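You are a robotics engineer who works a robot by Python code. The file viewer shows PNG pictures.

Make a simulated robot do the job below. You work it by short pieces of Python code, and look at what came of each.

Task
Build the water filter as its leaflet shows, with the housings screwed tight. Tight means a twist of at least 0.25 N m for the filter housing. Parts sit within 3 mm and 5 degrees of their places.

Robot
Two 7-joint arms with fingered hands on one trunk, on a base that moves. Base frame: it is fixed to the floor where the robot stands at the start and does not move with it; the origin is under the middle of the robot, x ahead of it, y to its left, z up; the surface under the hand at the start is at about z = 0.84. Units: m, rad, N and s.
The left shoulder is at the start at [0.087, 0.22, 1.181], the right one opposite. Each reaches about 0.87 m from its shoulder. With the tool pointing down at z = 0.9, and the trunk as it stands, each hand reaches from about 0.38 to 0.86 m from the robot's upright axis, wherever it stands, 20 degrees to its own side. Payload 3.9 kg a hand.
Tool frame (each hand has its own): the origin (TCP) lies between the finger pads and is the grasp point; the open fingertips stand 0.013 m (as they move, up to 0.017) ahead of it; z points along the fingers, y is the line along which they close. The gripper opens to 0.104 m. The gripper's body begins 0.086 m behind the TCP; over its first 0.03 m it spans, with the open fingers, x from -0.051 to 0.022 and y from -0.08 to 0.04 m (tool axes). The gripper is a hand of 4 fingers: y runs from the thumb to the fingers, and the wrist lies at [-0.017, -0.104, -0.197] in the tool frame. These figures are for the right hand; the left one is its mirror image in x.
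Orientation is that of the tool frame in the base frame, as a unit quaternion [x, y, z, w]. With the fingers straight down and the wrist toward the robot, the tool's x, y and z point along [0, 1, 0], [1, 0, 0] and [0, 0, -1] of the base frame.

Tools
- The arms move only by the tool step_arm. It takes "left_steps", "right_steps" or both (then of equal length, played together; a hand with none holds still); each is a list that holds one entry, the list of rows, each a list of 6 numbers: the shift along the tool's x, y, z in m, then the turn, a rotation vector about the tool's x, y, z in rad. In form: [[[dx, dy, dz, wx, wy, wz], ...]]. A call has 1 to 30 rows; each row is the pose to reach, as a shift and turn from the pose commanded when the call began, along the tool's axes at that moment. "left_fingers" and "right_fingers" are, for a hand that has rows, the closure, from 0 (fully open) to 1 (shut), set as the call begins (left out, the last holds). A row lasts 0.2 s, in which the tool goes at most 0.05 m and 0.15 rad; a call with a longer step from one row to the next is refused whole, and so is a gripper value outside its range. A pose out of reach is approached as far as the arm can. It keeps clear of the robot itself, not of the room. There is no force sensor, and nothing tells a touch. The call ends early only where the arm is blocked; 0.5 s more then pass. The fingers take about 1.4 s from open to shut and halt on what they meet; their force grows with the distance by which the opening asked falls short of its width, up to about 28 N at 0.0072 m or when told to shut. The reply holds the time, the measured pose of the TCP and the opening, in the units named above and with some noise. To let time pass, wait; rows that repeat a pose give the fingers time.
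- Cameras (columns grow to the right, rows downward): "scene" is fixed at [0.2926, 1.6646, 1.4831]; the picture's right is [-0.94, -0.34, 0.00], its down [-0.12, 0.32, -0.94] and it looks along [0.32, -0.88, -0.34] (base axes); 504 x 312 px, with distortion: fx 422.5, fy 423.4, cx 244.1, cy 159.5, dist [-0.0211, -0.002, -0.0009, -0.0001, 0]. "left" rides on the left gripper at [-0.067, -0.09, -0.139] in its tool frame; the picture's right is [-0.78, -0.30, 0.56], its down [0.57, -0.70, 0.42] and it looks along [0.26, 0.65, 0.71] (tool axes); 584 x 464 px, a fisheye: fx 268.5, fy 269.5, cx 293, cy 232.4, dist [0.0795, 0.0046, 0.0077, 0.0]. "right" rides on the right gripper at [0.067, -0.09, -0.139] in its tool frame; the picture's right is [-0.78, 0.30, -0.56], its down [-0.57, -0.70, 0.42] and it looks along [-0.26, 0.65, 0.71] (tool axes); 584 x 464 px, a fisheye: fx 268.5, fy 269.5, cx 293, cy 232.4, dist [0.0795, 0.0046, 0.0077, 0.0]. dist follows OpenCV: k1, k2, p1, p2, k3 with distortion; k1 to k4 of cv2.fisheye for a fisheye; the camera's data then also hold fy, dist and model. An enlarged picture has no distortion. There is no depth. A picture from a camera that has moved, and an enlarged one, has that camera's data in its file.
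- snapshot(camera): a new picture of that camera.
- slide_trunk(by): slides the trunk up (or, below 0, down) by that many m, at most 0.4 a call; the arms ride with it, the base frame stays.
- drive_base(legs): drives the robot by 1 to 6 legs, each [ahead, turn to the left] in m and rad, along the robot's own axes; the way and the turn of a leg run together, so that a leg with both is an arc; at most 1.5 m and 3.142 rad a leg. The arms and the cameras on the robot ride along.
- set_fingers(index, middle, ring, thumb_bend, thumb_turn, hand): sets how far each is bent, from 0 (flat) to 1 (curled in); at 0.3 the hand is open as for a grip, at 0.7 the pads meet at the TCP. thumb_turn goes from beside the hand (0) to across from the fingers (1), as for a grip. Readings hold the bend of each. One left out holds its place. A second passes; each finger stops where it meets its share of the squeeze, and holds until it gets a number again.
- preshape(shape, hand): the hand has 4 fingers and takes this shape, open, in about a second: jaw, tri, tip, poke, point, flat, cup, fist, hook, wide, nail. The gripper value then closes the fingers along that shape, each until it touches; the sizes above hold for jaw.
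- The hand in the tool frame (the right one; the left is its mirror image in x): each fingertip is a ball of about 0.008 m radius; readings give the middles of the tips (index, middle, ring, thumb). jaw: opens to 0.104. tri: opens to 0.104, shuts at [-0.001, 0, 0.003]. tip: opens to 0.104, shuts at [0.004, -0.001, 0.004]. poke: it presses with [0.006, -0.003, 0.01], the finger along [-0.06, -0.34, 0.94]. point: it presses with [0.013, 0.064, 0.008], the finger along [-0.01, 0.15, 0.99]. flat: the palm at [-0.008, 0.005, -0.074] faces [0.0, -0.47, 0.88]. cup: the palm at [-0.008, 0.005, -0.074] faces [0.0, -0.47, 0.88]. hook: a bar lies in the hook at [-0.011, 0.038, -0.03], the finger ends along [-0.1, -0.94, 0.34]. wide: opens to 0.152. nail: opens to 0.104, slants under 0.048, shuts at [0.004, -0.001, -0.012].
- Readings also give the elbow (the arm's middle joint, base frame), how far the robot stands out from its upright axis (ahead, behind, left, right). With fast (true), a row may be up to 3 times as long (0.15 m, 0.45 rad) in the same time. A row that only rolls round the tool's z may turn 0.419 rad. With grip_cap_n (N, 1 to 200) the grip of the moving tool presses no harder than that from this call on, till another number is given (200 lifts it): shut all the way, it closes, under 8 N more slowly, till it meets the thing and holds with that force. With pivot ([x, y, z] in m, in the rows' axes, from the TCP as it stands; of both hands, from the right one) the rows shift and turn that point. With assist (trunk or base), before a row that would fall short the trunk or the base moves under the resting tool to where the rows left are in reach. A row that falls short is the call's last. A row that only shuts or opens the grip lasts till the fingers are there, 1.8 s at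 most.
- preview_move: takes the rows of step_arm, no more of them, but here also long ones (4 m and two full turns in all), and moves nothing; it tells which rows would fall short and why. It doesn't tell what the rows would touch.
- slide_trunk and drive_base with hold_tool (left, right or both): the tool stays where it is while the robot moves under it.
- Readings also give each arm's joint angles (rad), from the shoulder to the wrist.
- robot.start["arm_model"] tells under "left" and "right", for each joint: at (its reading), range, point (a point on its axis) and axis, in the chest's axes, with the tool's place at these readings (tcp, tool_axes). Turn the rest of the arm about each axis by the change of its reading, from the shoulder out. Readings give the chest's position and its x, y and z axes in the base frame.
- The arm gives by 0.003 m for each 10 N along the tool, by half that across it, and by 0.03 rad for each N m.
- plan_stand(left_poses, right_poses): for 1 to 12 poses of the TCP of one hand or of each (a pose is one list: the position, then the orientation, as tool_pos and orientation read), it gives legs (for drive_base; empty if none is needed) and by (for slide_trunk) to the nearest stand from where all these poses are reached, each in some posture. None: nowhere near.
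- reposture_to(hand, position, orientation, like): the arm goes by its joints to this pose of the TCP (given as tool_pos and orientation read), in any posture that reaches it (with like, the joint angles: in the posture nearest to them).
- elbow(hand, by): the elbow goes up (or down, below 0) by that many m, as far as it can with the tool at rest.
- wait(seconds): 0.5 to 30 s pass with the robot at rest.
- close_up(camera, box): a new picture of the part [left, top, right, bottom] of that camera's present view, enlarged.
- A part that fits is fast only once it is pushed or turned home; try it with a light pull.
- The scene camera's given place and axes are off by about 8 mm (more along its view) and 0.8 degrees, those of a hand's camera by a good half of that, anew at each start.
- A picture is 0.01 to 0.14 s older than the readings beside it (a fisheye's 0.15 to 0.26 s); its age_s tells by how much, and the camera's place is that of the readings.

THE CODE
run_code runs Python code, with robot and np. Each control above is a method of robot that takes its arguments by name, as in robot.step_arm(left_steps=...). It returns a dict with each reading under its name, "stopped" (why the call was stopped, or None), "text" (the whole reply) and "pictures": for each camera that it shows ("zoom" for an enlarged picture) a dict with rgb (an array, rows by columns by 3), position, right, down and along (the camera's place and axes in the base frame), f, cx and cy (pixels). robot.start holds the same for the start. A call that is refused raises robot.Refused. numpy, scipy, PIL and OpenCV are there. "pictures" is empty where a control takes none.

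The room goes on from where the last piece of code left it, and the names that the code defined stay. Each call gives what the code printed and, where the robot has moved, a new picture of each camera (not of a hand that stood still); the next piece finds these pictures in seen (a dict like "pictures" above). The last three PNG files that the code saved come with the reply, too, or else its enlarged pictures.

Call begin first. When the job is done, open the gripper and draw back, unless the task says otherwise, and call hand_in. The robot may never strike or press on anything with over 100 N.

Request:
begin()

```text
The code runs in /workdir/runs/start0.
time: 0.0
left_tool_pos: [0.5942, 0.1125, 1.0725]
left_orientation: [0.706, 0.708, 0.0, 0.0]
left_finger_gap: 0.1036
left_shape: jaw
left_bend: [0.3, 0.3, 0.3, 0.3, 0.98]
left_fingertips: [[-0.0115, 0.0592, 0.0033], [0.0111, 0.0592, 0.0043], [0.0351, 0.0599, -0.0002], [0.0, -0.0598, 0.0008]]
left_joint angles: [0.984, 0.843, -0.663, 2.033, 0.817, -1.709, 1.054]
left_elbow: [0.3136, 0.3842, 1.1025]
right_tool_pos: [0.5236, -0.3069, 1.1788]
right_orientation: [0.707, 0.707, 0.0, 0.0]
right_finger_gap: 0.1036
right_shape: jaw
right_bend: [0.3, 0.3, 0.3, 0.3, 0.98]
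right_fingertips: [[0.0114, 0.0591, 0.0032], [-0.0112, 0.0602, 0.0041], [-0.0349, 0.0583, 0.0], [0.0005, -0.0601, 0.0012]]
right_joint angles: [0.675, 1.573, -0.115, 2.162, 1.461, -1.515, 0.785]
right_elbow: [0.1632, -0.5003, 1.2092]
trunk travel left (down, up): [-0.625, 0.315]
robot x, y, heading: [0.0003, -0.0012, 0.001]
stands out: [0.673, 0.235, 0.46, 0.569]
chest position: [-0.0013, -0.0006, 1.1725]
chest axes: [[1.0, 0.0, -0.0002], [0.0, 1.0, 0.0001], [0.0002, -0.0001, 1.0]]
at 0 s; pictures: scene, right, left
```

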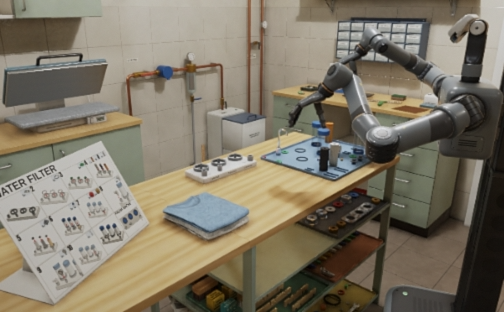

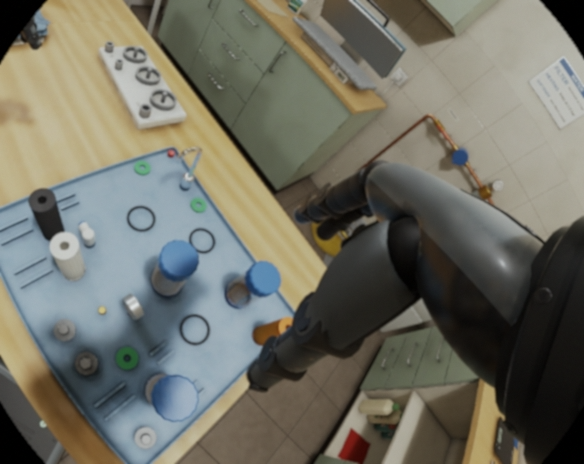

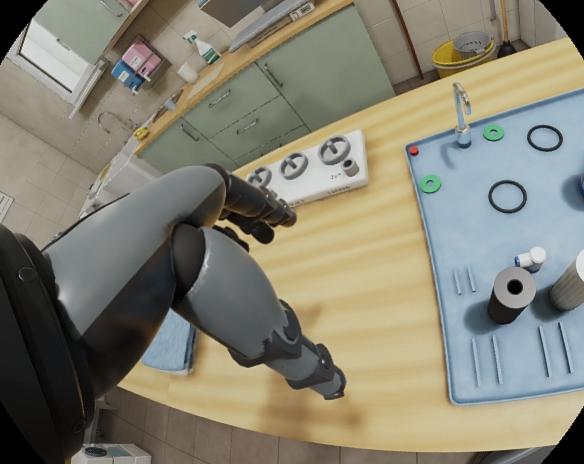

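```python
import os
from PIL import Image
print(robot.start.keys())
print(robot.start['arm_model'])
def save(p,name):
    Image.fromarray(np.asarray(p['rgb']).astype(np.uint8)).save(name)
r=robot.close_up(camera='scene',box=[0,135,155,305])
print(r['text'])
for k,v in r['pictures'].items(): print(k, {a:(b.shape if a=='rgb' else b) for a,b in v.items()})
save(r['pictures']['zoom'],'a.png')
r=robot.close_up(camera='scene',box=[250,100,400,195])
save(r['pictures']['zoom'],'b.png')
r=robot.close_up(camera='scene',box=[175,140,265,195])
save(r['pictures']['zoom'],'c.png')
for k,v in robot.start['pictures'].items(): print(k, {a:(b.shape if a=='rgb' else b) for a,b in v.items()})
```

```text
dict_keys(['stopped', 'text', 'time', 'left_tool_pos', 'left_orientation', 'left_finger_gap', 'left_shape', 'left_bend', 'left_fingertips', 'left_joint angles', 'left_elbow', 'right_tool_pos', 'right_orientation', 'right_finger_gap', 'right_shape', 'right_bend', 'right_fingertips', 'right_joint angles', 'right_elbow', 'trunk travel left (down, up)', 'robot x, y, heading', 'stands out', 'chest position', 'chest axes', 'pictures', 'arm_model'])
{'left': {'at': [0.98524, 0.84387, -0.66253, 2.03244, 0.81751, -1.7092, 1.05348], 'range': [[-1.15192, 2.96706], [-0.40143, 2.56563], [-2.56563, 2.56563], [0.03491, 2.51327], [-2.86234, 2.86234], [-2.00713, 2.00713], [-3.00197, 3.00197]], 'point': [[0.0698, 0.1536, 0.0001], [0.0869, 0.2204, 0.0088], [0.1488, 0.2754, -0.0171], [0.314, 0.3845, -0.0685], [0.3761, 0.2991, -0.0282], [0.4906, 0.1303, 0.0979], [0.5237, 0.1304, 0.054]], 'axis': [[0.0001, -0.9554, -0.2955], [0.5526, -0.2462, 0.7963], [-0.7132, -0.634, 0.2989], [0.0001, -0.4265, -0.9045], [-0.3098, 0.8599, -0.4056], [-0.6934, -0.4962, -0.5224], [-0.6016, -0.0003, 0.7988]], 'slides': [False, False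, False, False, False, False, False], 'tcp': [0.595, 0.1136, -0.0986], 'tool_axes': [[-0.0017, 1.0, -0.0009], [1.0, 0.0017, -0.0003], [-0.0003, -0.0009, -1.0]]}, 'right': {'at': [0.67527, 1.57341, -0.11572, 2.16281, 1.46102, -1.51407, 0.7847], 'range': [[-1.15192, 2.96706], [-0.40143, 2.56563], [-2.56563, 2.56563], [0.03491, 2.51327], [-2.86234, 2.86234], [-2.00713, 2.00713], [-3.00197, 3.00197]], 'point': [[0.0698, -0.1535, 0.0001], [0.0826, -0.2216, 0.0044], [0.0985, -0.3067, 0.01], [0.1607, -0.4996, 0.0379], [0.2446, -0.4438, 0.0892], [0.418, -0.3239, 0.2034], [0.4511, -0.3239, 0.1595]], 'axis': [[-0.0001, -0.9553, 0.2956], [-0.7805, -0.1848, -0.5973], [0.1831, -0.981, 0.0641], [-0.5036, -0.0376, 0.8631], [0.5984, 0.7054, 0.3799], [0.5642, -0.7077, 0.4253], [0.6018, -0.0001, -0.7986]], 'slides': [False, False, False, False, False, False, False], 'tcp': [0.5224, -0.3071, 0.0069], 'tool_axes': [[0.0001, 1.0, 0.0], [1.0, -0.0001, 0.0], [0.0, 0.0, -1.0]]}}
1.82 times; it has an f, cx and cy of its own
zoom {'position': array([0.2926, 1.6646, 1.4831]), 'right': array([-0.9387, -0.3448,  0.    ]), 'down': array([-0.1178,  0.3207, -0.9398]), 'along': array([ 0.3241, -0.8822, -0.3417]), 'f': 770.4, 'cx': 483.6, 'cy': 44.6, 'age_s': 0.101, 'rgb': (313, 504, 3)}
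scene {'position': array([0.2926, 1.6646, 1.4831]), 'right': array([-0.9387, -0.3448,  0.    ]), 'down': array([-0.1178,  0.3207, -0.9398]), 'along': array([ 0.3241, -0.8822, -0.3417]), 'f': 422.5, 'cx': 244.1, 'cy': 159.5, 'fy': 423.4, 'dist': array([-0.0211, -0.002 , -0.0009, -0.0001,  0.    ]), 'model': 'radial', 'age_s': 0.101, 'rgb': (312, 504, 3)}
right {'position': array([ 0.4338, -0.2409,  1.3183]), 'right': array([ 0.2973, -0.7755,  0.557 ]), 'down': array([-0.7013, -0.5733, -0.4238]), 'along': array([ 0.6479, -0.2646, -0.7143]), 'f': 268.5, 'cx': 293.0, 'cy': 232.4, 'fy': 269.5, 'dist': array([0.0795, 0.0046, 0.0077, 0.    ]), 'model': 'fisheye', 'age_s': 0.229, 'rgb': (464, 584, 3)}
left {'position': array([0.5056, 0.0448, 1.2116]), 'right': array([-0.2959, -0.7754, -0.5578]), 'down': array([-0.7016,  0.5727, -0.4239]), 'along': array([ 0.6483,  0.2659, -0.7135]), 'f': 268.5, 'cx': 293.0, 'cy': 232.4, 'fy': 269.5, 'dist': array([0.0795, 0.0046, 0.0077, 0.    ]), 'model': 'fisheye', 'age_s': 0.173, 'rgb': (464, 584, 3)}
at 0 s; pictures: a.png, b.png, c.png
```

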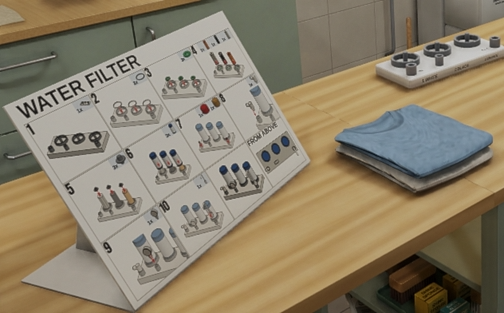

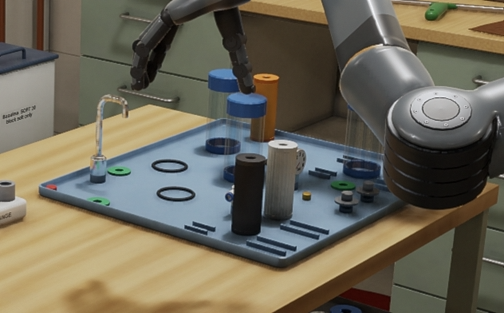

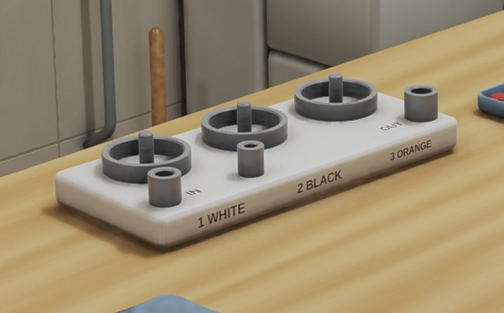

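```python
def zoom(cam,box,name=None,scale=2):
    r=robot.close_up(camera=cam,box=[int(b) for b in box])
    p=r['pictures']['zoom']
    if name:
        im=Image.fromarray(p['rgb']); 
        if scale!=1: im=im.resize((int(im.width*scale),int(im.height*scale)),Image.LANCZOS)
        im.save(name)
    return p
zoom('scene',[0,165,84,232],'a.png')
zoom('scene',[50,140,134,205],'b.png')
zoom('scene',[20,220,104,300],'c.png')
```

```text
at 0 s; pictures: a.png, b.png, c.png
```

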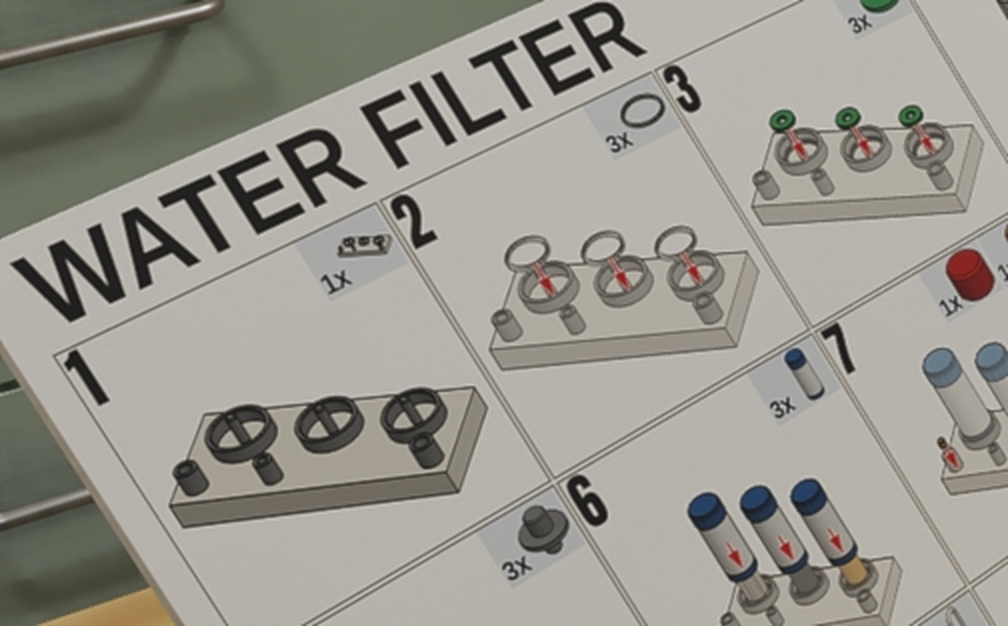

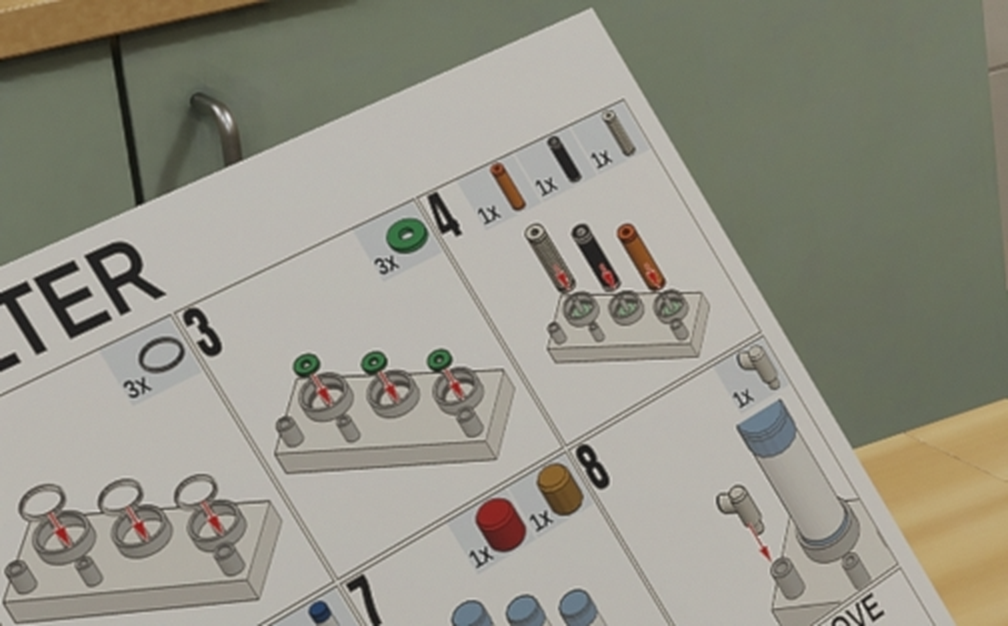

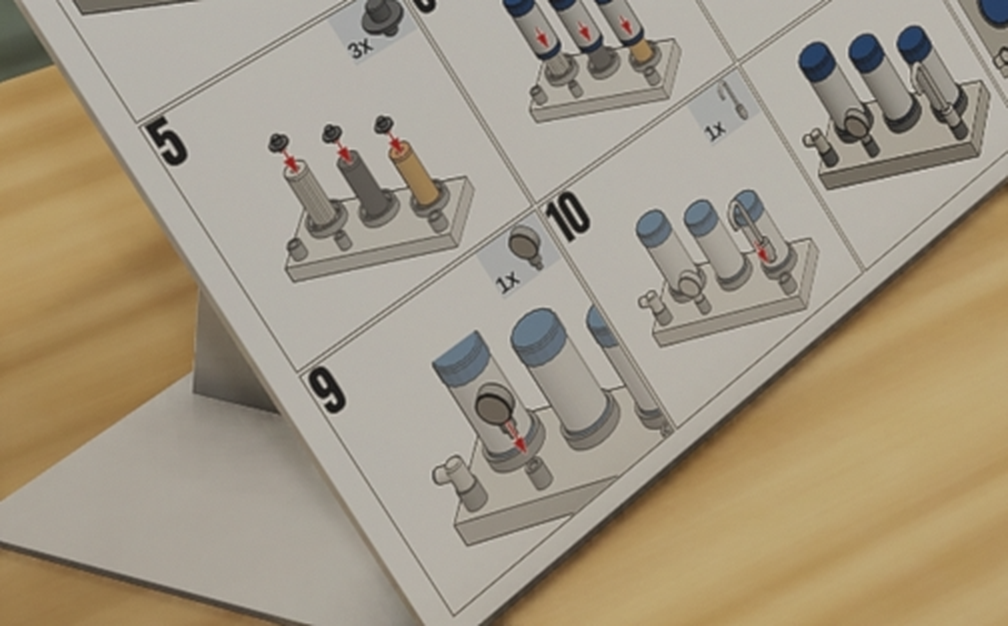

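```python
zoom('scene',[70,172,150,245],'a.png')
zoom('scene',[45,205,125,270],'b.png')
```

```text
at 0 s; pictures: a.png, b.png
```

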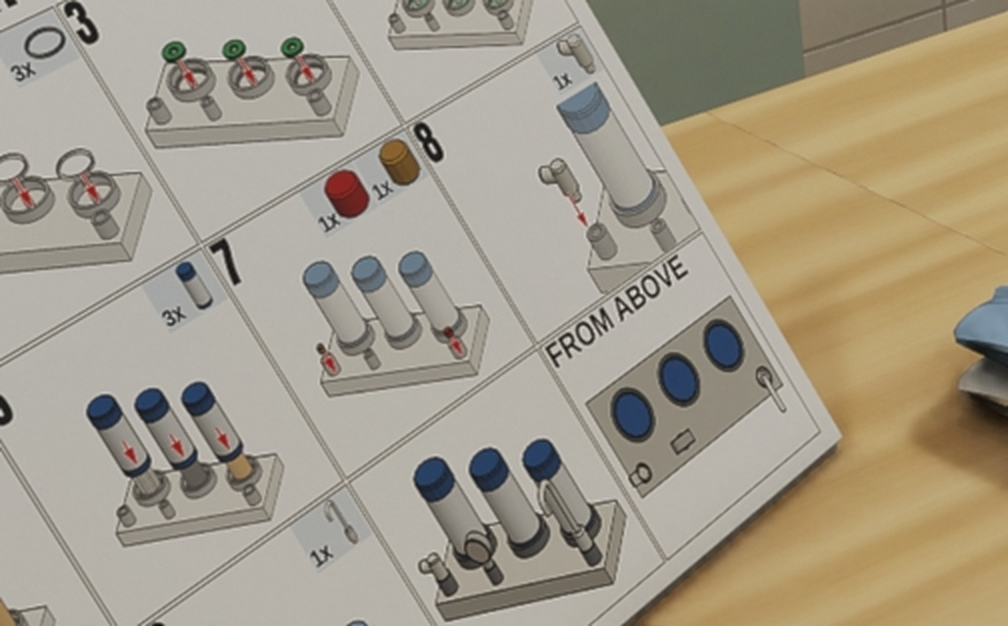

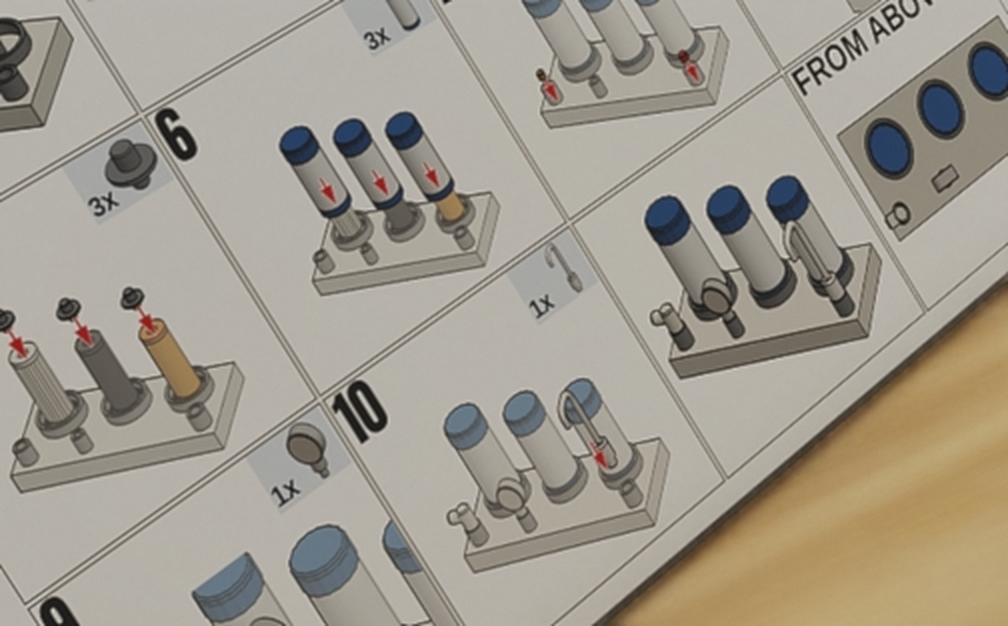

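```python
zoom('scene',[80,185,130,222],'a.png',2.5)
zoom('scene',[95,205,150,243],'b.png',2.5)
zoom('scene',[100,170,150,210],'c.png',2.5)
```

```text
at 0 s; pictures: a.png, b.png, c.png
```

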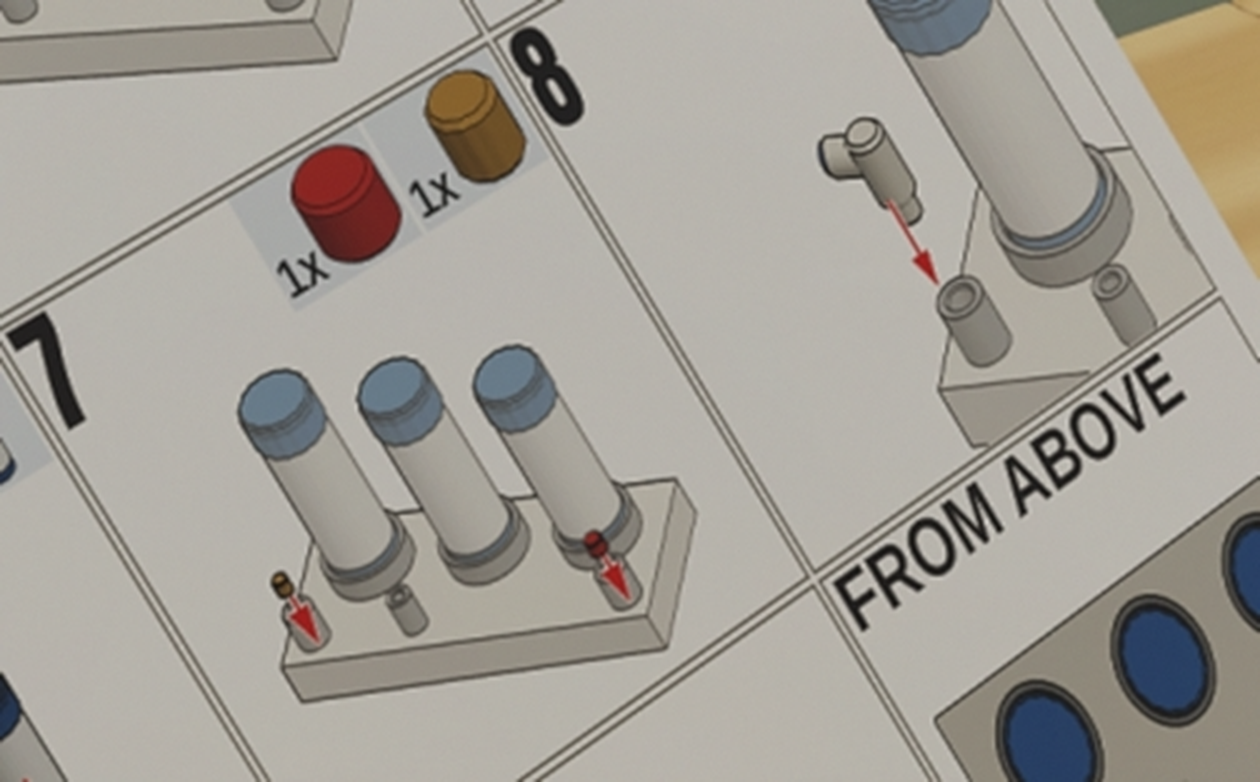

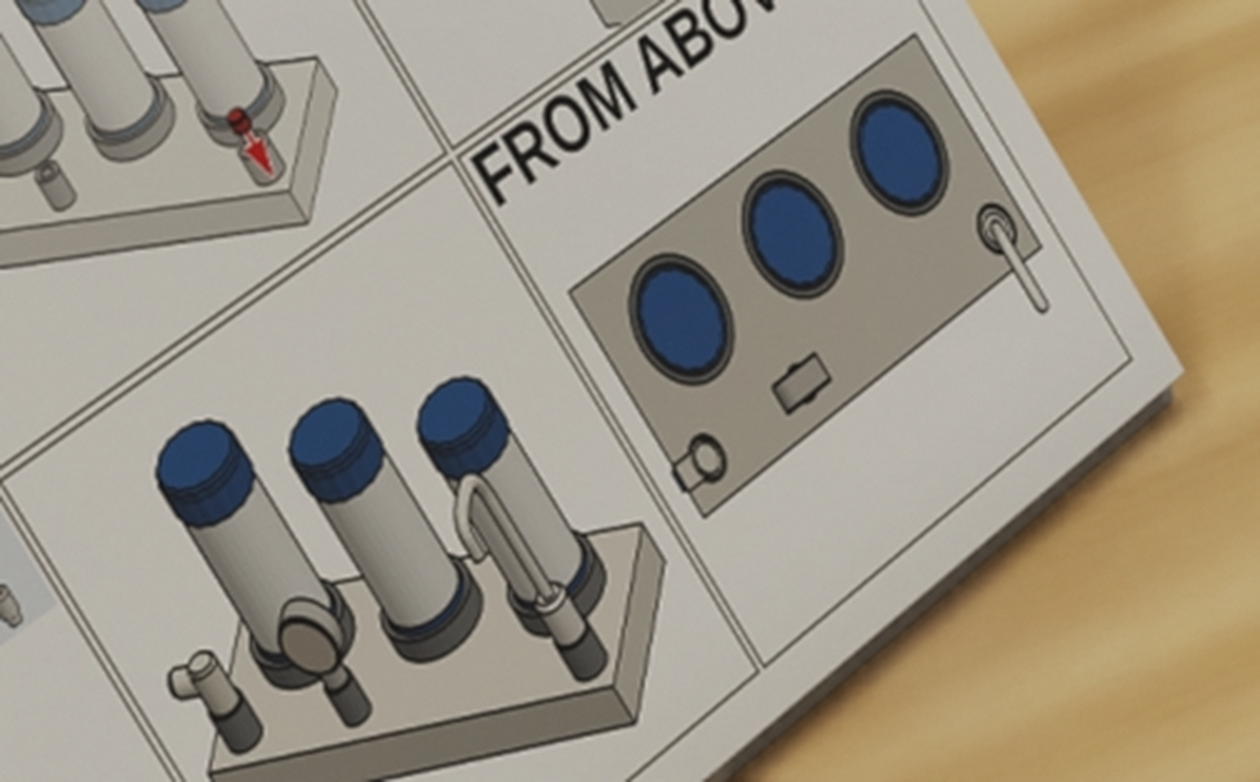

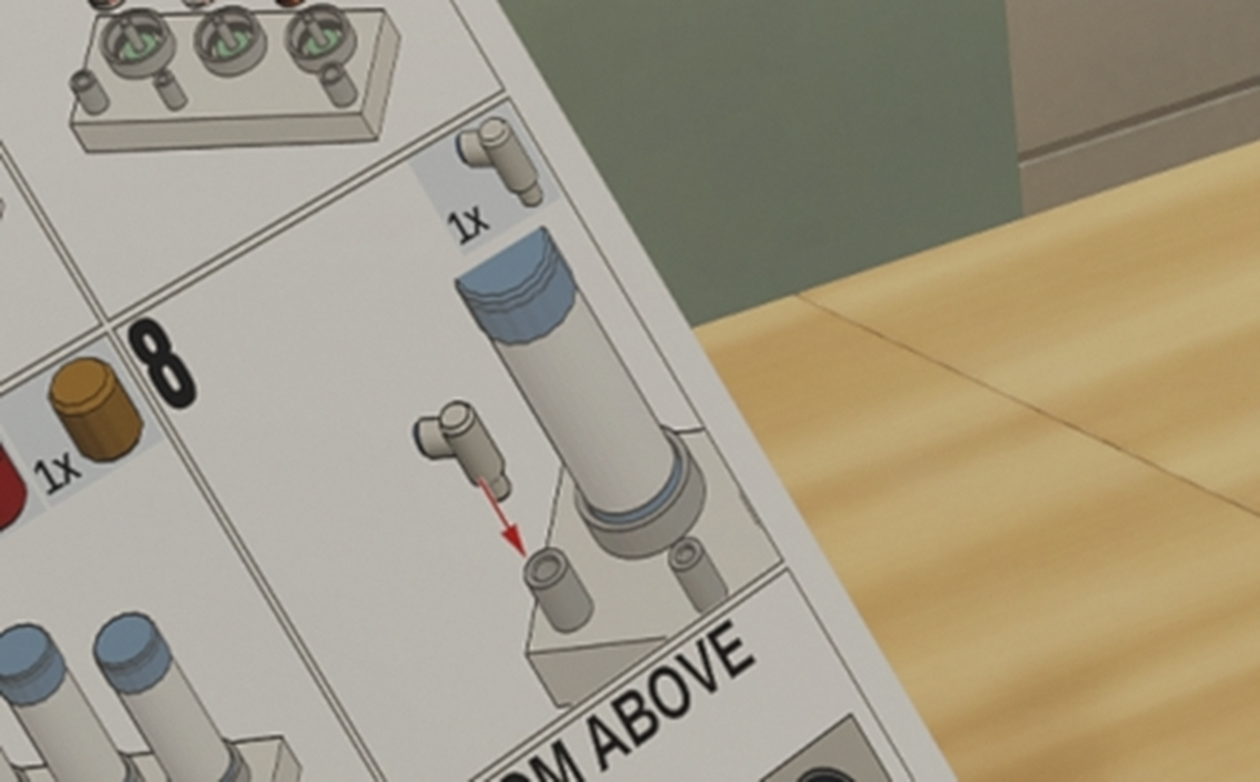

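```python
import cv2, json
from scipy.spatial.transform import Rotation as Rot
from scipy.optimize import least_squares
np.set_printoptions(precision=4,suppress=True,linewidth=160)
def camR(p): return np.array([p['right'],p['down'],p['along']]).T
def ray(p,uv):
    uv=np.asarray(uv,float).reshape(-1,2)
    fx=p['f']; fy=p.get('fy',fx)
    K=np.array([[fx,0,p['cx']],[0,fy,p['cy']],[0,0,1.]])
    m=p.get('model')
    if m=='fisheye':
        xd=(uv-[p['cx'],p['cy']])/[fx,fy]; td=np.linalg.norm(xd,axis=1); t=td.copy(); k=p['dist']
        for i in range(20):
            t=t-(t*(1+k[0]*t**2+k[1]*t**4+k[2]*t**6+k[3]*t**8)-td)/(1+3*k[0]*t**2+5*k[1]*t**4+7*k[2]*t**6+9*k[3]*t**8)
        d=np.c_[xd/np.maximum(td,1e-9)[:,None]*np.sin(t)[:,None],np.cos(t)]
    elif m=='radial':
        x=cv2.undistortPoints(uv.reshape(-1,1,2),K,np.asarray(p['dist'],float)).reshape(-1,2); d=np.c_[x,np.ones(len(x))]
    else:
        d=np.c_[(uv-[p['cx'],p['cy']])/[fx,fy],np.ones(len(uv))]
    d=d@camR(p).T
    return d/np.linalg.norm(d,axis=1)[:,None]
def proj(p,X):
    X=np.asarray(X,float).reshape(-1,3); c=(X-p['position'])@camR(p)
    fx=p['f']; fy=p.get('fy',fx); m=p.get('model')
    if m=='fisheye':
        r=np.linalg.norm(c[:,:2],axis=1); t=np.arctan2(r,c[:,2]); k=p['dist']
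        td=t*(1+k[0]*t**2+k[1]*t**4+k[2]*t**6+k[3]*t**8)
        x=c[:,:2]/np.maximum(r,1e-12)[:,None]*td[:,None]
    else:
        x=c[:,:2]/c[:,2:]
        if m=='radial':
            k1,k2,p1,p2,k3=p['dist']; r2=(x**2).sum(1); a=1+k1*r2+k2*r2**2+k3*r2**3
            x=np.c_[x[:,0]*a+2*p1*x[:,0]*x[:,1]+p2*(r2+2*x[:,0]**2),x[:,1]*a+p1*(r2+2*x[:,1]**2)+2*p2*x[:,0]*x[:,1]]
    return x*[fx,fy]+[p['cx'],p['cy']]
def onz(p,uv,z):
    d=ray(p,uv); t=(z-p['position'][2])/d[:,2]
    return p['position']+d*t[:,None]
def tri(obs):
    A=np.zeros((3,3));b=np.zeros(3)
    for p,uv in obs:
        d=ray(p,uv)[0]; M=np.eye(3)-np.outer(d,d); A+=M; b+=M@p['position']
    X=np.linalg.solve(A,b)
    return X,[float(np.linalg.norm(np.cross(X-p['position'],ray(p,uv)[0]))) for p,uv in obs]
def ortho(p,x0,x1,y0,y1,z,res=0.001):
    # image: up = +x, left = +y
    xs=np.arange(x1,x0,-res); ys=np.arange(y1,y0,-res)
    X,Y=np.meshgrid(xs,ys,indexing='ij')
    uv=proj(p,np.c_[X.ravel(),Y.ravel(),np.full(X.size,z)]).astype(np.float32)
    return cv2.remap(p['rgb'],uv[:,0].reshape(X.shape),uv[:,1].reshape(X.shape),cv2.INTER_CUBIC)
def grid(im,x1,y1,res,step=0.05):
    im=im.copy(); H,W=im.shape[:2]
    for k in range(int(np.floor(x1/step)),int(np.floor((x1-H*res)/step)),-1):
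        r=int(round((x1-k*step)/res)); cv2.line(im,(0,r),(8,r),(255,0,0),1); cv2.putText(im,'%.3f'%(k*step),(10,r+4),0,0.4,(255,0,0),1)
    for k in range(int(np.floor(y1/step)),int(np.floor((y1-W*res)/step)),-1):
        c=int(round((y1-k*step)/res)); cv2.line(im,(c,0),(c,8),(255,0,0),1); cv2.putText(im,'%.3f'%(k*step),(c-18,20),0,0.4,(255,0,0),1)
    return im
def sv(im,name,scale=1):
    im=Image.fromarray(im)
    if scale!=1: im=im.resize((int(im.width*scale),int(im.height*scale)),Image.LANCZOS)
    im.save(name)
P=robot.start['pictures']
sv(grid(ortho(P['right'],0.3,1.05,-0.6,0.5,0.84),1.05,0.5,0.001),'a.png')
sv(grid(ortho(P['left'],0.3,1.05,-0.6,0.5,0.84),1.05,0.5,0.001),'b.png')
zoom('right',[0,130,320,464],'c.png')
```

```text
at 0 s; pictures: a.png, b.png, c.png
```

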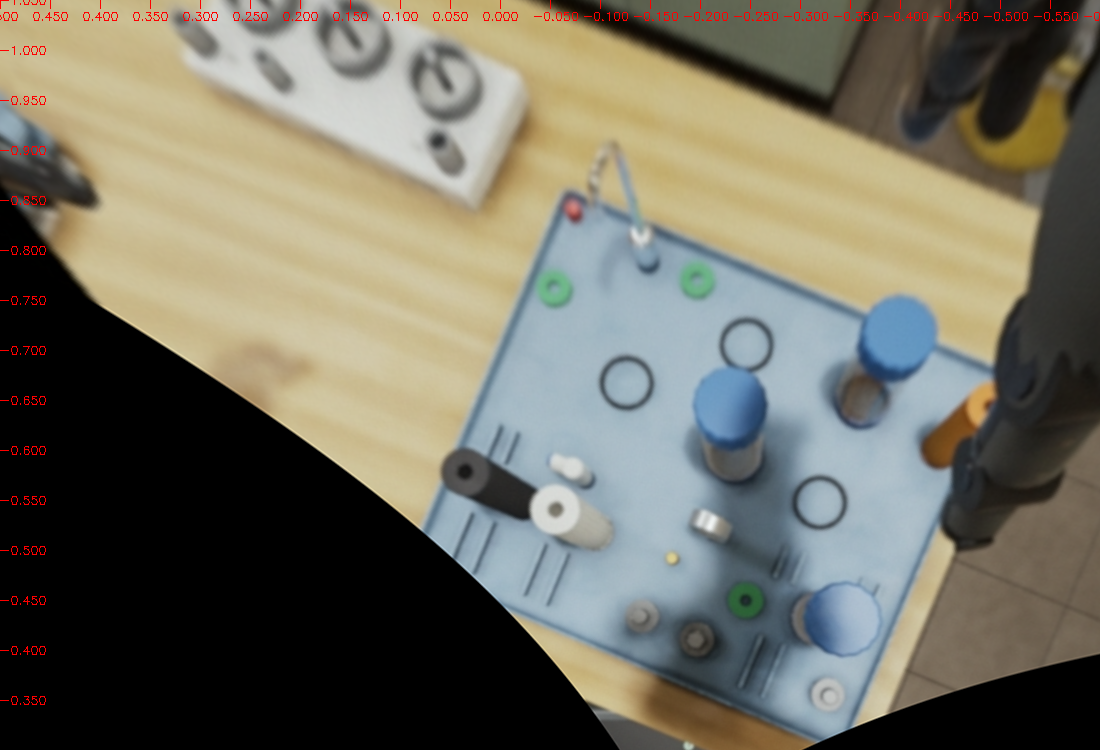

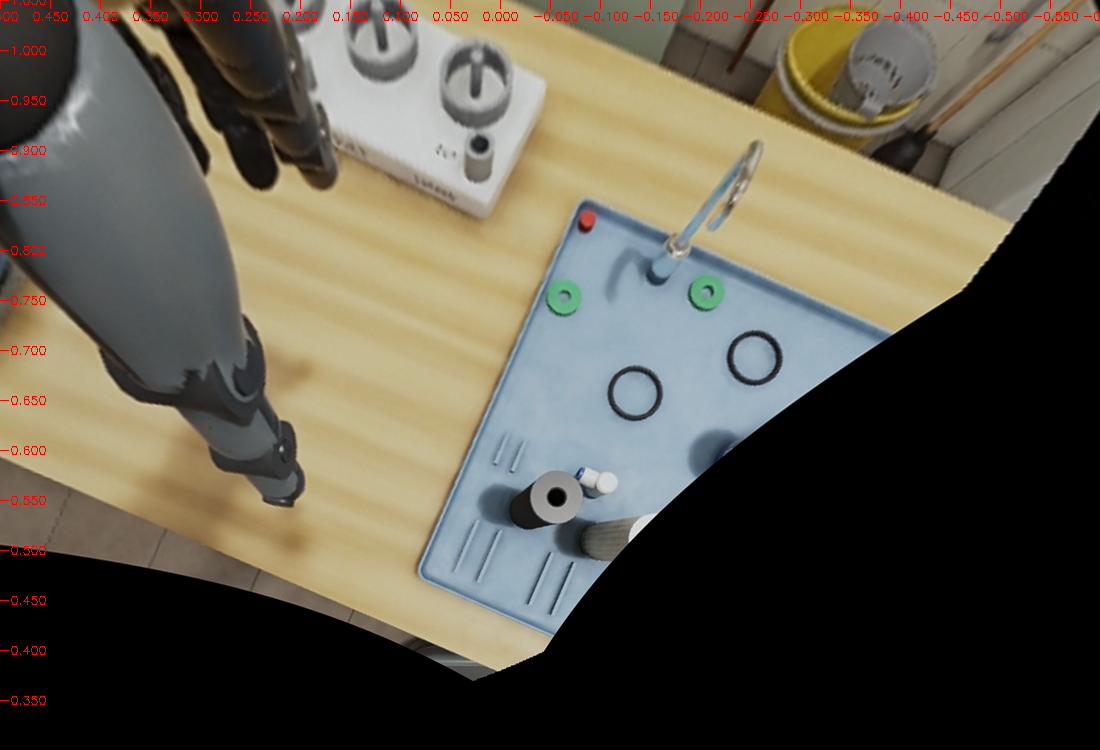

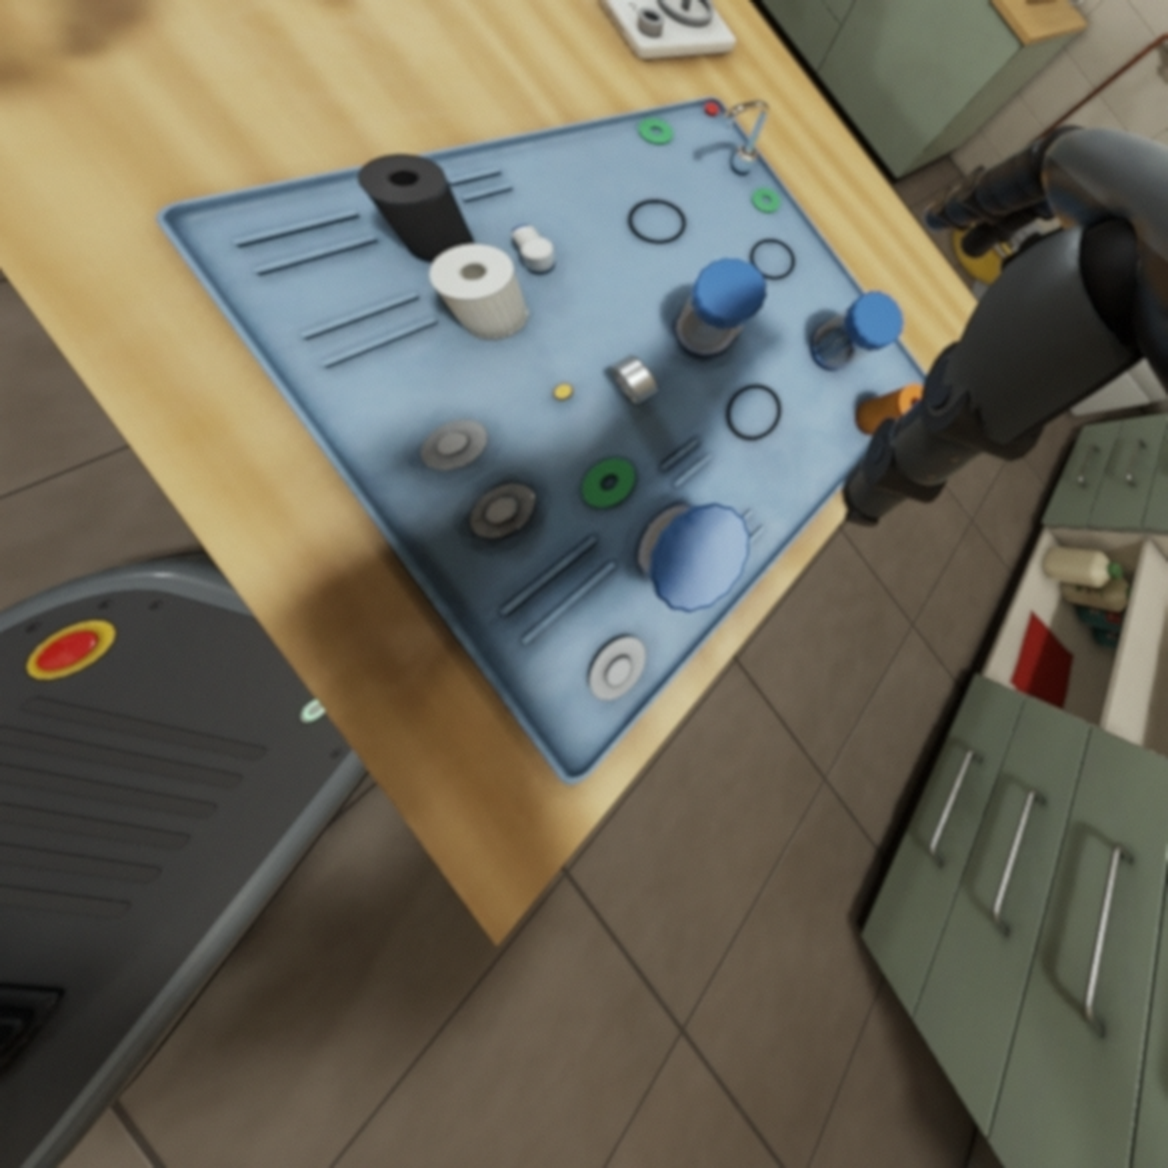

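```python
rs=[robot.wait(seconds=0.5) for i in range(6)]
print(rs[0]['text'])
for k in ['left_tool_pos','left_orientation','right_tool_pos','right_orientation','robot x, y, heading','left_joint angles','chest position']:
    a=np.array([r[k] for r in rs]); print(k,a.mean(0),a.std(0,ddof=1)*1000); 
print(rs[0]['left_orientation'],rs[0]['left_tool_pos'],rs[0]['left_joint angles'])
ps=[robot.snapshot(camera='left') for i in range(4)]
print(ps[0].keys())
for r in ps: print(r['pictures']['left']['position'],r['pictures']['left']['along'])
sv(grid(ortho(P['right'],-0.3,0.8,-0.6,0.5,0.2,0.0015),0.8,0.5,0.0015,0.1),'a.png')
zoom('scene',[150,150,504,312],'b.png')
```

```text
time: 0.5
left_tool_pos: [0.5942, 0.1125, 1.0726]
left_orientation: [0.706, 0.708, 0.0, 0.0]
left_finger_gap: 0.1036
left_shape: jaw
left_bend: [0.3, 0.3, 0.3, 0.3, 0.98]
left_fingertips: [[-0.0115, 0.0592, 0.0033], [0.0111, 0.0592, 0.0043], [0.0351, 0.0599, -0.0002], [0.0, -0.0598, 0.0008]]
left_joint angles: [0.986, 0.843, -0.663, 2.033, 0.817, -1.709, 1.054]
left_elbow: [0.3136, 0.3842, 1.1025]
right_tool_pos: [0.5235, -0.3069, 1.1787]
right_orientation: [0.707, 0.707, 0.0, 0.0]
right_finger_gap: 0.1036
right_shape: jaw
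right_bend: [0.3, 0.3, 0.3, 0.3, 0.98]
right_fingertips: [[0.0114, 0.0591, 0.0032], [-0.0112, 0.0602, 0.0041], [-0.0349, 0.0583, 0.0], [0.0005, -0.0601, 0.0012]]
right_joint angles: [0.675, 1.574, -0.115, 2.162, 1.461, -1.515, 0.785]
right_elbow: [0.1632, -0.5003, 1.2092]
trunk travel left (down, up): [-0.625, 0.315]
robot x, y, heading: [0.0003, -0.0012, 0.001]
stands out: [0.673, 0.235, 0.46, 0.569]
chest position: [-0.0013, -0.0006, 1.1725]
chest axes: [[1.0, 0.0, -0.0002], [0.0, 1.0, 0.0001], [0.0002, -0.0001, 1.0]]
left_tool_pos [0.5942 0.1125 1.0725] [0.     0.     0.0408]
left_orientation [0.706 0.708 0.    0.   ] [0. 0. 0. 0.]
right_tool_pos [ 0.5235 -0.3069  1.1788] [0.     0.     0.0408]
right_orientation [0.707 0.707 0.    0.   ] [0. 0. 0. 0.]
robot x, y, heading [ 0.0003 -0.0012  0.001 ] [0. 0. 0.]
left_joint angles [ 0.9843  0.843  -0.663   2.033   0.817  -1.709   1.054 ] [0.8165 0.     0.     0.     0.     0.     0.    ]
chest position [-0.0013 -0.0006  1.1725] [0. 0. 0.]
[0.706, 0.708, 0.0, 0.0] [0.5942, 0.1125, 1.0726] [0.986, 0.843, -0.663, 2.033, 0.817, -1.709, 1.054]
dict_keys(['stopped', 'text', 'taken', 'pictures'])
[0.5056 0.0448 1.2116] [ 0.6483  0.2659 -0.7135]
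[0.5056 0.0448 1.2116] [ 0.6483  0.2659 -0.7135]
[0.5056 0.0448 1.2116] [ 0.6483  0.2659 -0.7135]
[0.5056 0.0448 1.2116] [ 0.6483  0.2659 -0.7135]
at 3 s; pictures: scene, a.png, b.png
```

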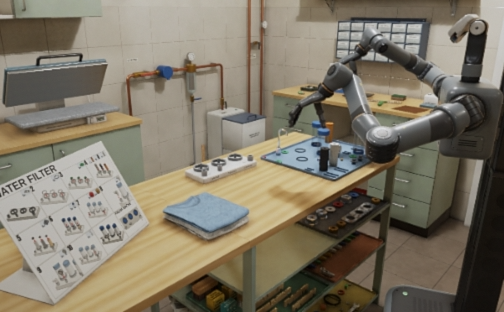

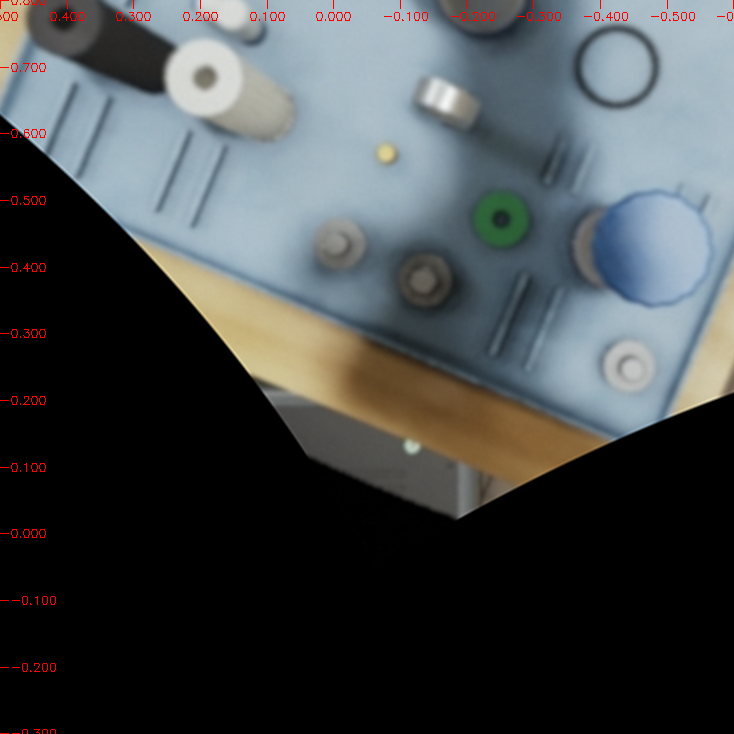

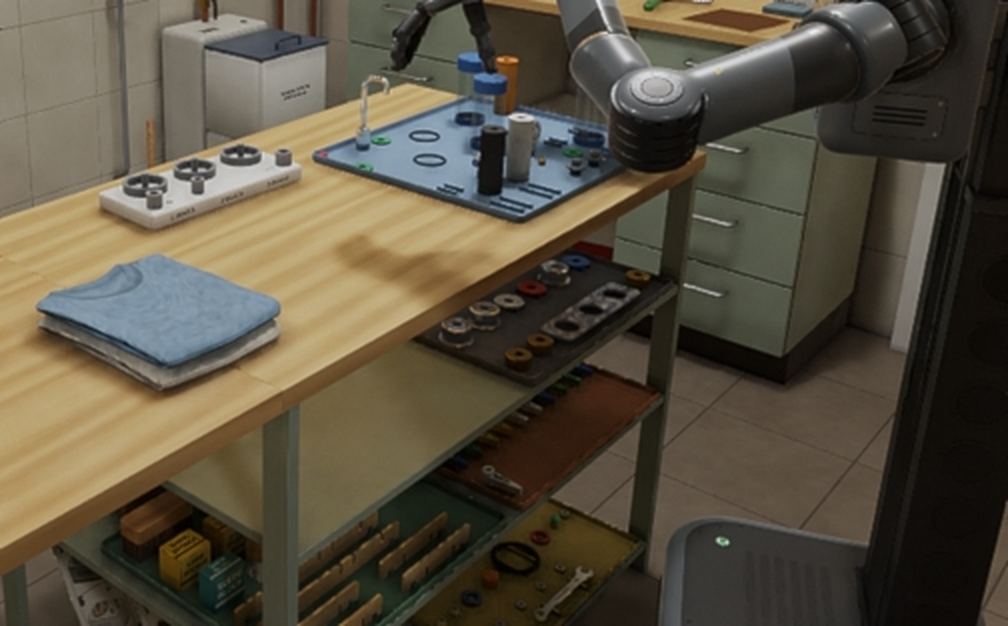

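```python
S=dict(rs[-1])
def upd(r):
    if 'left_tool_pos' in r: S.update({k:v for k,v in r.items() if k not in('pictures','text')})
    if r.get('stopped'): print('STOPPED:',r['stopped'])
    return r
def pose(h): return np.array(S[h+'_tool_pos'],float),Rot.from_quat(S[h+'_orientation']).as_matrix()
R0=np.array([[0,1,0],[1,0,0],[0,0,-1.]]).T
def Rz(a): return Rot.from_euler('z',a,degrees=True).as_matrix()
def Ry(a): return Rot.from_euler('y',a,degrees=True).as_matrix()
def Rx(a): return Rot.from_euler('x',a,degrees=True).as_matrix()
def down(yaw,pitch=0,roll=0):
    # yaw: direction (deg, base frame) of tool y; pitch>0 tilts fingers forward
    return Rz(yaw)@Ry(-pitch)@Rx(roll)@R0
def mkrows(h,p,R=None,step=0.03,astep=0.12,start=None,ease=True):
    p0,Rc=pose(h) if start is None else start
    if R is None: R=Rc
    d=Rc.T@(np.asarray(p,float)-p0); w=Rot.from_matrix(Rc.T@R).as_rotvec()
    n=max(1,int(np.ceil(max(np.linalg.norm(d)/step,np.linalg.norm(w)/astep)-1e-9)))
    return [list(map(float,np.r_[d,w]*(i+1)/n)) for i in range(n)]
def send(h,rows,**kw):
    if 'fingers' in kw: kw[h+'_fingers']=kw.pop('fingers')
    r=robot.step_arm(**{h+'_steps':[rows]},**kw); upd(r)
    global LAST; LAST=r
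    return r
def err(h,p,R):
    p1,R1=pose(h); return np.asarray(p)-p1,Rot.from_matrix(R@R1.T).as_rotvec()
def go(h,p,R=None,step=0.03,astep=0.12,fine=0,tol=0.0003,verbose=True,**kw):
    if R is None: R=pose(h)[1]
    p=np.asarray(p,float)
    while True:
        rows=mkrows(h,p,R,step,astep)
        r=send(h,rows[:30],**kw); kw.pop('fingers',None)
        if r.get('stopped') or len(rows)<=30: break
    for i in range(fine):
        if r.get('stopped'): break
        e,w=err(h,p,R)
        if np.linalg.norm(e)<tol and np.linalg.norm(w)<0.003: break
        if np.linalg.norm(e)>0.01: break
        r=send(h,mkrows(h,p,R))
    e,w=err(h,p,R)
    if verbose or np.linalg.norm(e)>0.004: print(h,'at',pose(h)[0],'err mm',(e*1000).round(1),'deg',np.degrees(w).round(2))
    return r
def prev(h,p,R=None):
    r=robot.preview_move(**{h+'_steps':[mkrows(h,p,R,0.1,0.3)[:30]]}); return r['text']
def snap(c): return robot.snapshot(camera=c)['pictures'][c]
print(prev('left',[0.5,0.25,1.15],down(-60,-25)))
print(prev('left',[0.45,0.25,1.15],down(-90,0)))
```

```text
every row is in reach
left fingertips at the last pose, as now bent (base frame): [[0.517, 0.2, 1.123], [0.537, 0.211, 1.122], [0.559, 0.222, 1.126], [0.474, 0.299, 1.175]]
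every row is in reach
left fingertips at the last pose, as now bent (base frame): [[0.439, 0.192, 1.148], [0.462, 0.191, 1.147], [0.486, 0.191, 1.151], [0.451, 0.311, 1.15]]
at 3 s; pictures: scene
```

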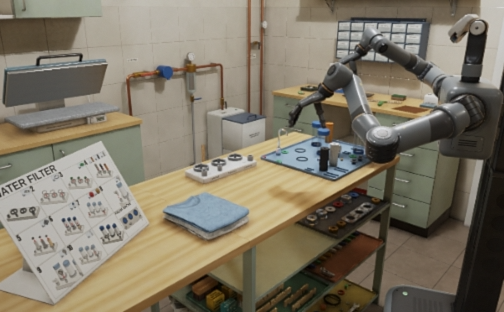

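```python
print(prev('left',[0.33,0.25,1.12],down(-115,0)))
go('left',[0.55,0.2,1.12],down(-50,0))
go('left',[0.33,0.25,1.12],down(-115,0))
p=snap('left')
sv(grid(ortho(p,-0.4,0.8,-0.6,0.8,0.25,0.0015),0.8,0.8,0.0015,0.1),'a.png')
print(S['left_joint angles'])
```

```text
every row is in reach
left fingertips at the last pose, as now bent (base frame): [[0.295, 0.203, 1.118], [0.316, 0.192, 1.117], [0.338, 0.182, 1.121], [0.357, 0.306, 1.12]]
left at [0.5515 0.2016 1.1211] err mm [-1.5 -1.6 -1.1] deg [ 0.15 -0.07  0.27]
left at [0.3302 0.2488 1.1204] err mm [-0.2  1.2 -0.4] deg [ 0.16  0.2  -0.04]
[0.297, 1.33, 0.391, 2.26, 2.464, -1.864, -0.855]
at 7 s; pictures: scene, left, a.png
```

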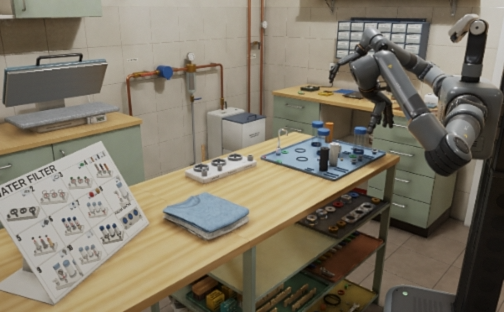

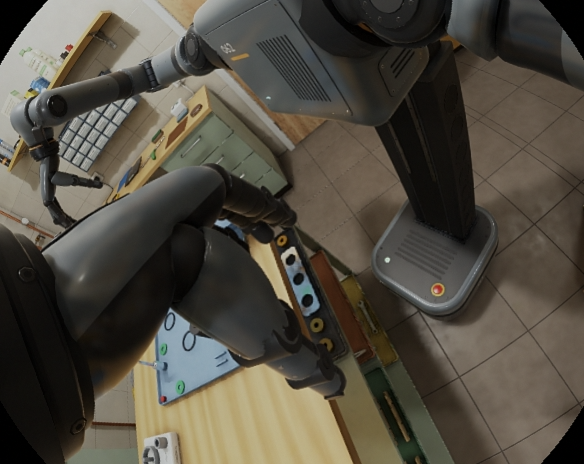

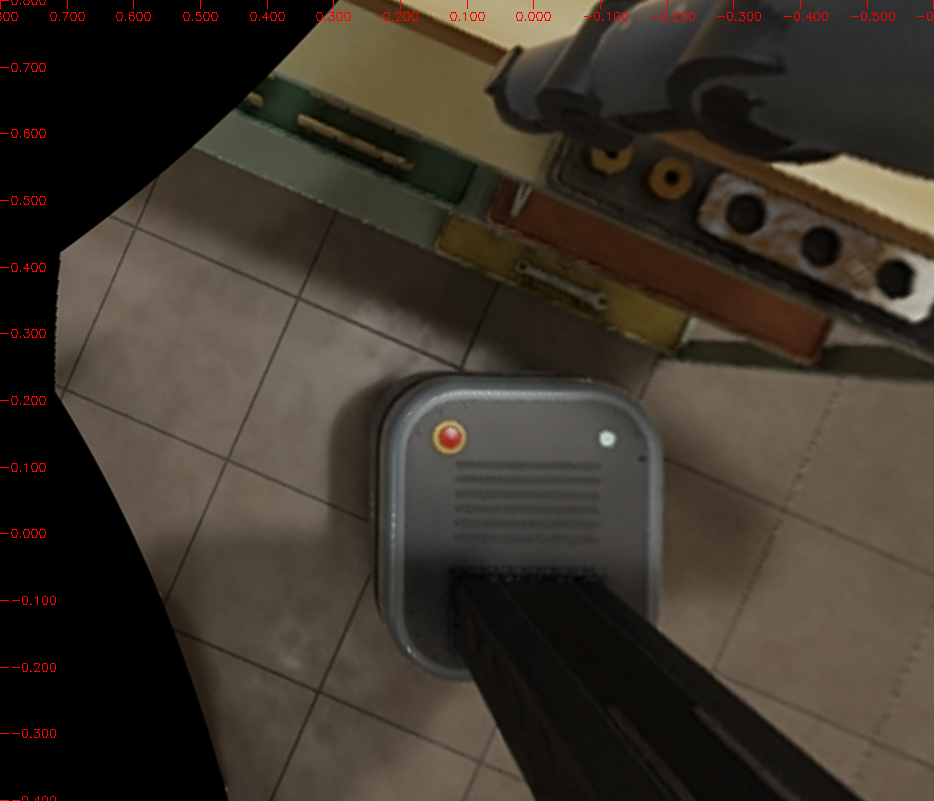

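```python
print(onz(P['scene'],[[55,303],[148,225],[0,289],[208,238],[164,214]],0.84))
go('left',[0.5,0.25,1.17],down(-50,0))
go('left',[0.48,0.22,1.18],down(0,0))
TA=-23.5
U=Rz(TA)[:,0]; V=Rz(TA)[:,1]; Z=np.array([0,0,1.])
def W(u,v,z): return U*u+V*v+Z*z
def T(X): return np.asarray(X)@Rz(TA)
tgt=W(0.0,0.45,0)
a=np.arctan2(tgt[1],tgt[0]); print(a,tgt)
r=upd(robot.drive_base(legs=[[0,a],[0.45,0],[0,np.radians(TA)-a]])); print(r['text'])
```

```text
[[0.9786 1.0659 0.84  ]
 [0.9783 0.6699 0.84  ]
 [1.1421 1.073  0.84  ]
 [0.7692 0.6764 0.84  ]
 [0.9694 0.5873 0.84  ]]
left at [0.5004 0.2499 1.1696] err mm [-0.4  0.1  0.4] deg [-0.39 -0.26  0.12]
left at [0.4795 0.2212 1.1785] err mm [ 0.5 -1.2  1.5] deg [ 0.24  0.08 -0.4 ]
1.160643952576229 [0.1794 0.4127 0.    ]
STOPPED: stopped in leg 2: the robot was blocked (the scanner: something stands in an arm's way); the commanded pose is now the measured one
time: 20.9
left_tool_pos: [0.0461, 0.6788, 1.1788]
left_orientation: [0.195, 0.981, 0.001, 0.003]
left_finger_gap: 0.1036
left_shape: jaw
left_bend: [0.3, 0.3, 0.3, 0.3, 0.98]
left_fingertips: [[-0.0115, 0.0592, 0.0033], [0.0111, 0.0592, 0.0043], [0.0351, 0.0599, -0.0002], [0.0, -0.0598, 0.0008]]
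left_joint angles: [0.974, 1.611, -0.346, 2.375, 1.527, -1.541, 1.072]
left_elbow: [-0.3253, 0.5038, 1.237]
right_tool_pos: [0.5486, 0.5166, 1.1773]
right_orientation: [0.198, 0.98, 0.0, 0.001]
right_finger_gap: 0.1034
right_shape: jaw
right_bend: [0.3, 0.3, 0.3, 0.3, 0.98]
right_fingertips: [[0.0114, 0.0591, 0.0032], [-0.0112, 0.0602, 0.0041], [-0.0348, 0.0601, 0.0002], [0.0005, -0.0601, 0.0012]]
right_joint angles: [0.689, 1.571, -0.12, 2.157, 1.464, -1.522, 0.784]
right_elbow: [0.5884, 0.1121, 1.2057]
trunk travel left (down, up): [-0.622, 0.318]
robot x, y, heading: [0.0654, 0.1538, 1.173]
stands out: [0.6, 0.235, 0.557, 0.568]
chest position: [0.0639, 0.1524, 1.17]
chest axes: [[0.3868, 0.9222, -0.0001], [-0.9222, 0.3868, 0.0], [0.0001, 0.0001, 1.0]]
stopped in leg 2: the robot was blocked (the scanner: something stands in an arm's way); the commanded pose is now the measured one
at 21 s; pictures: scene, right, left
```

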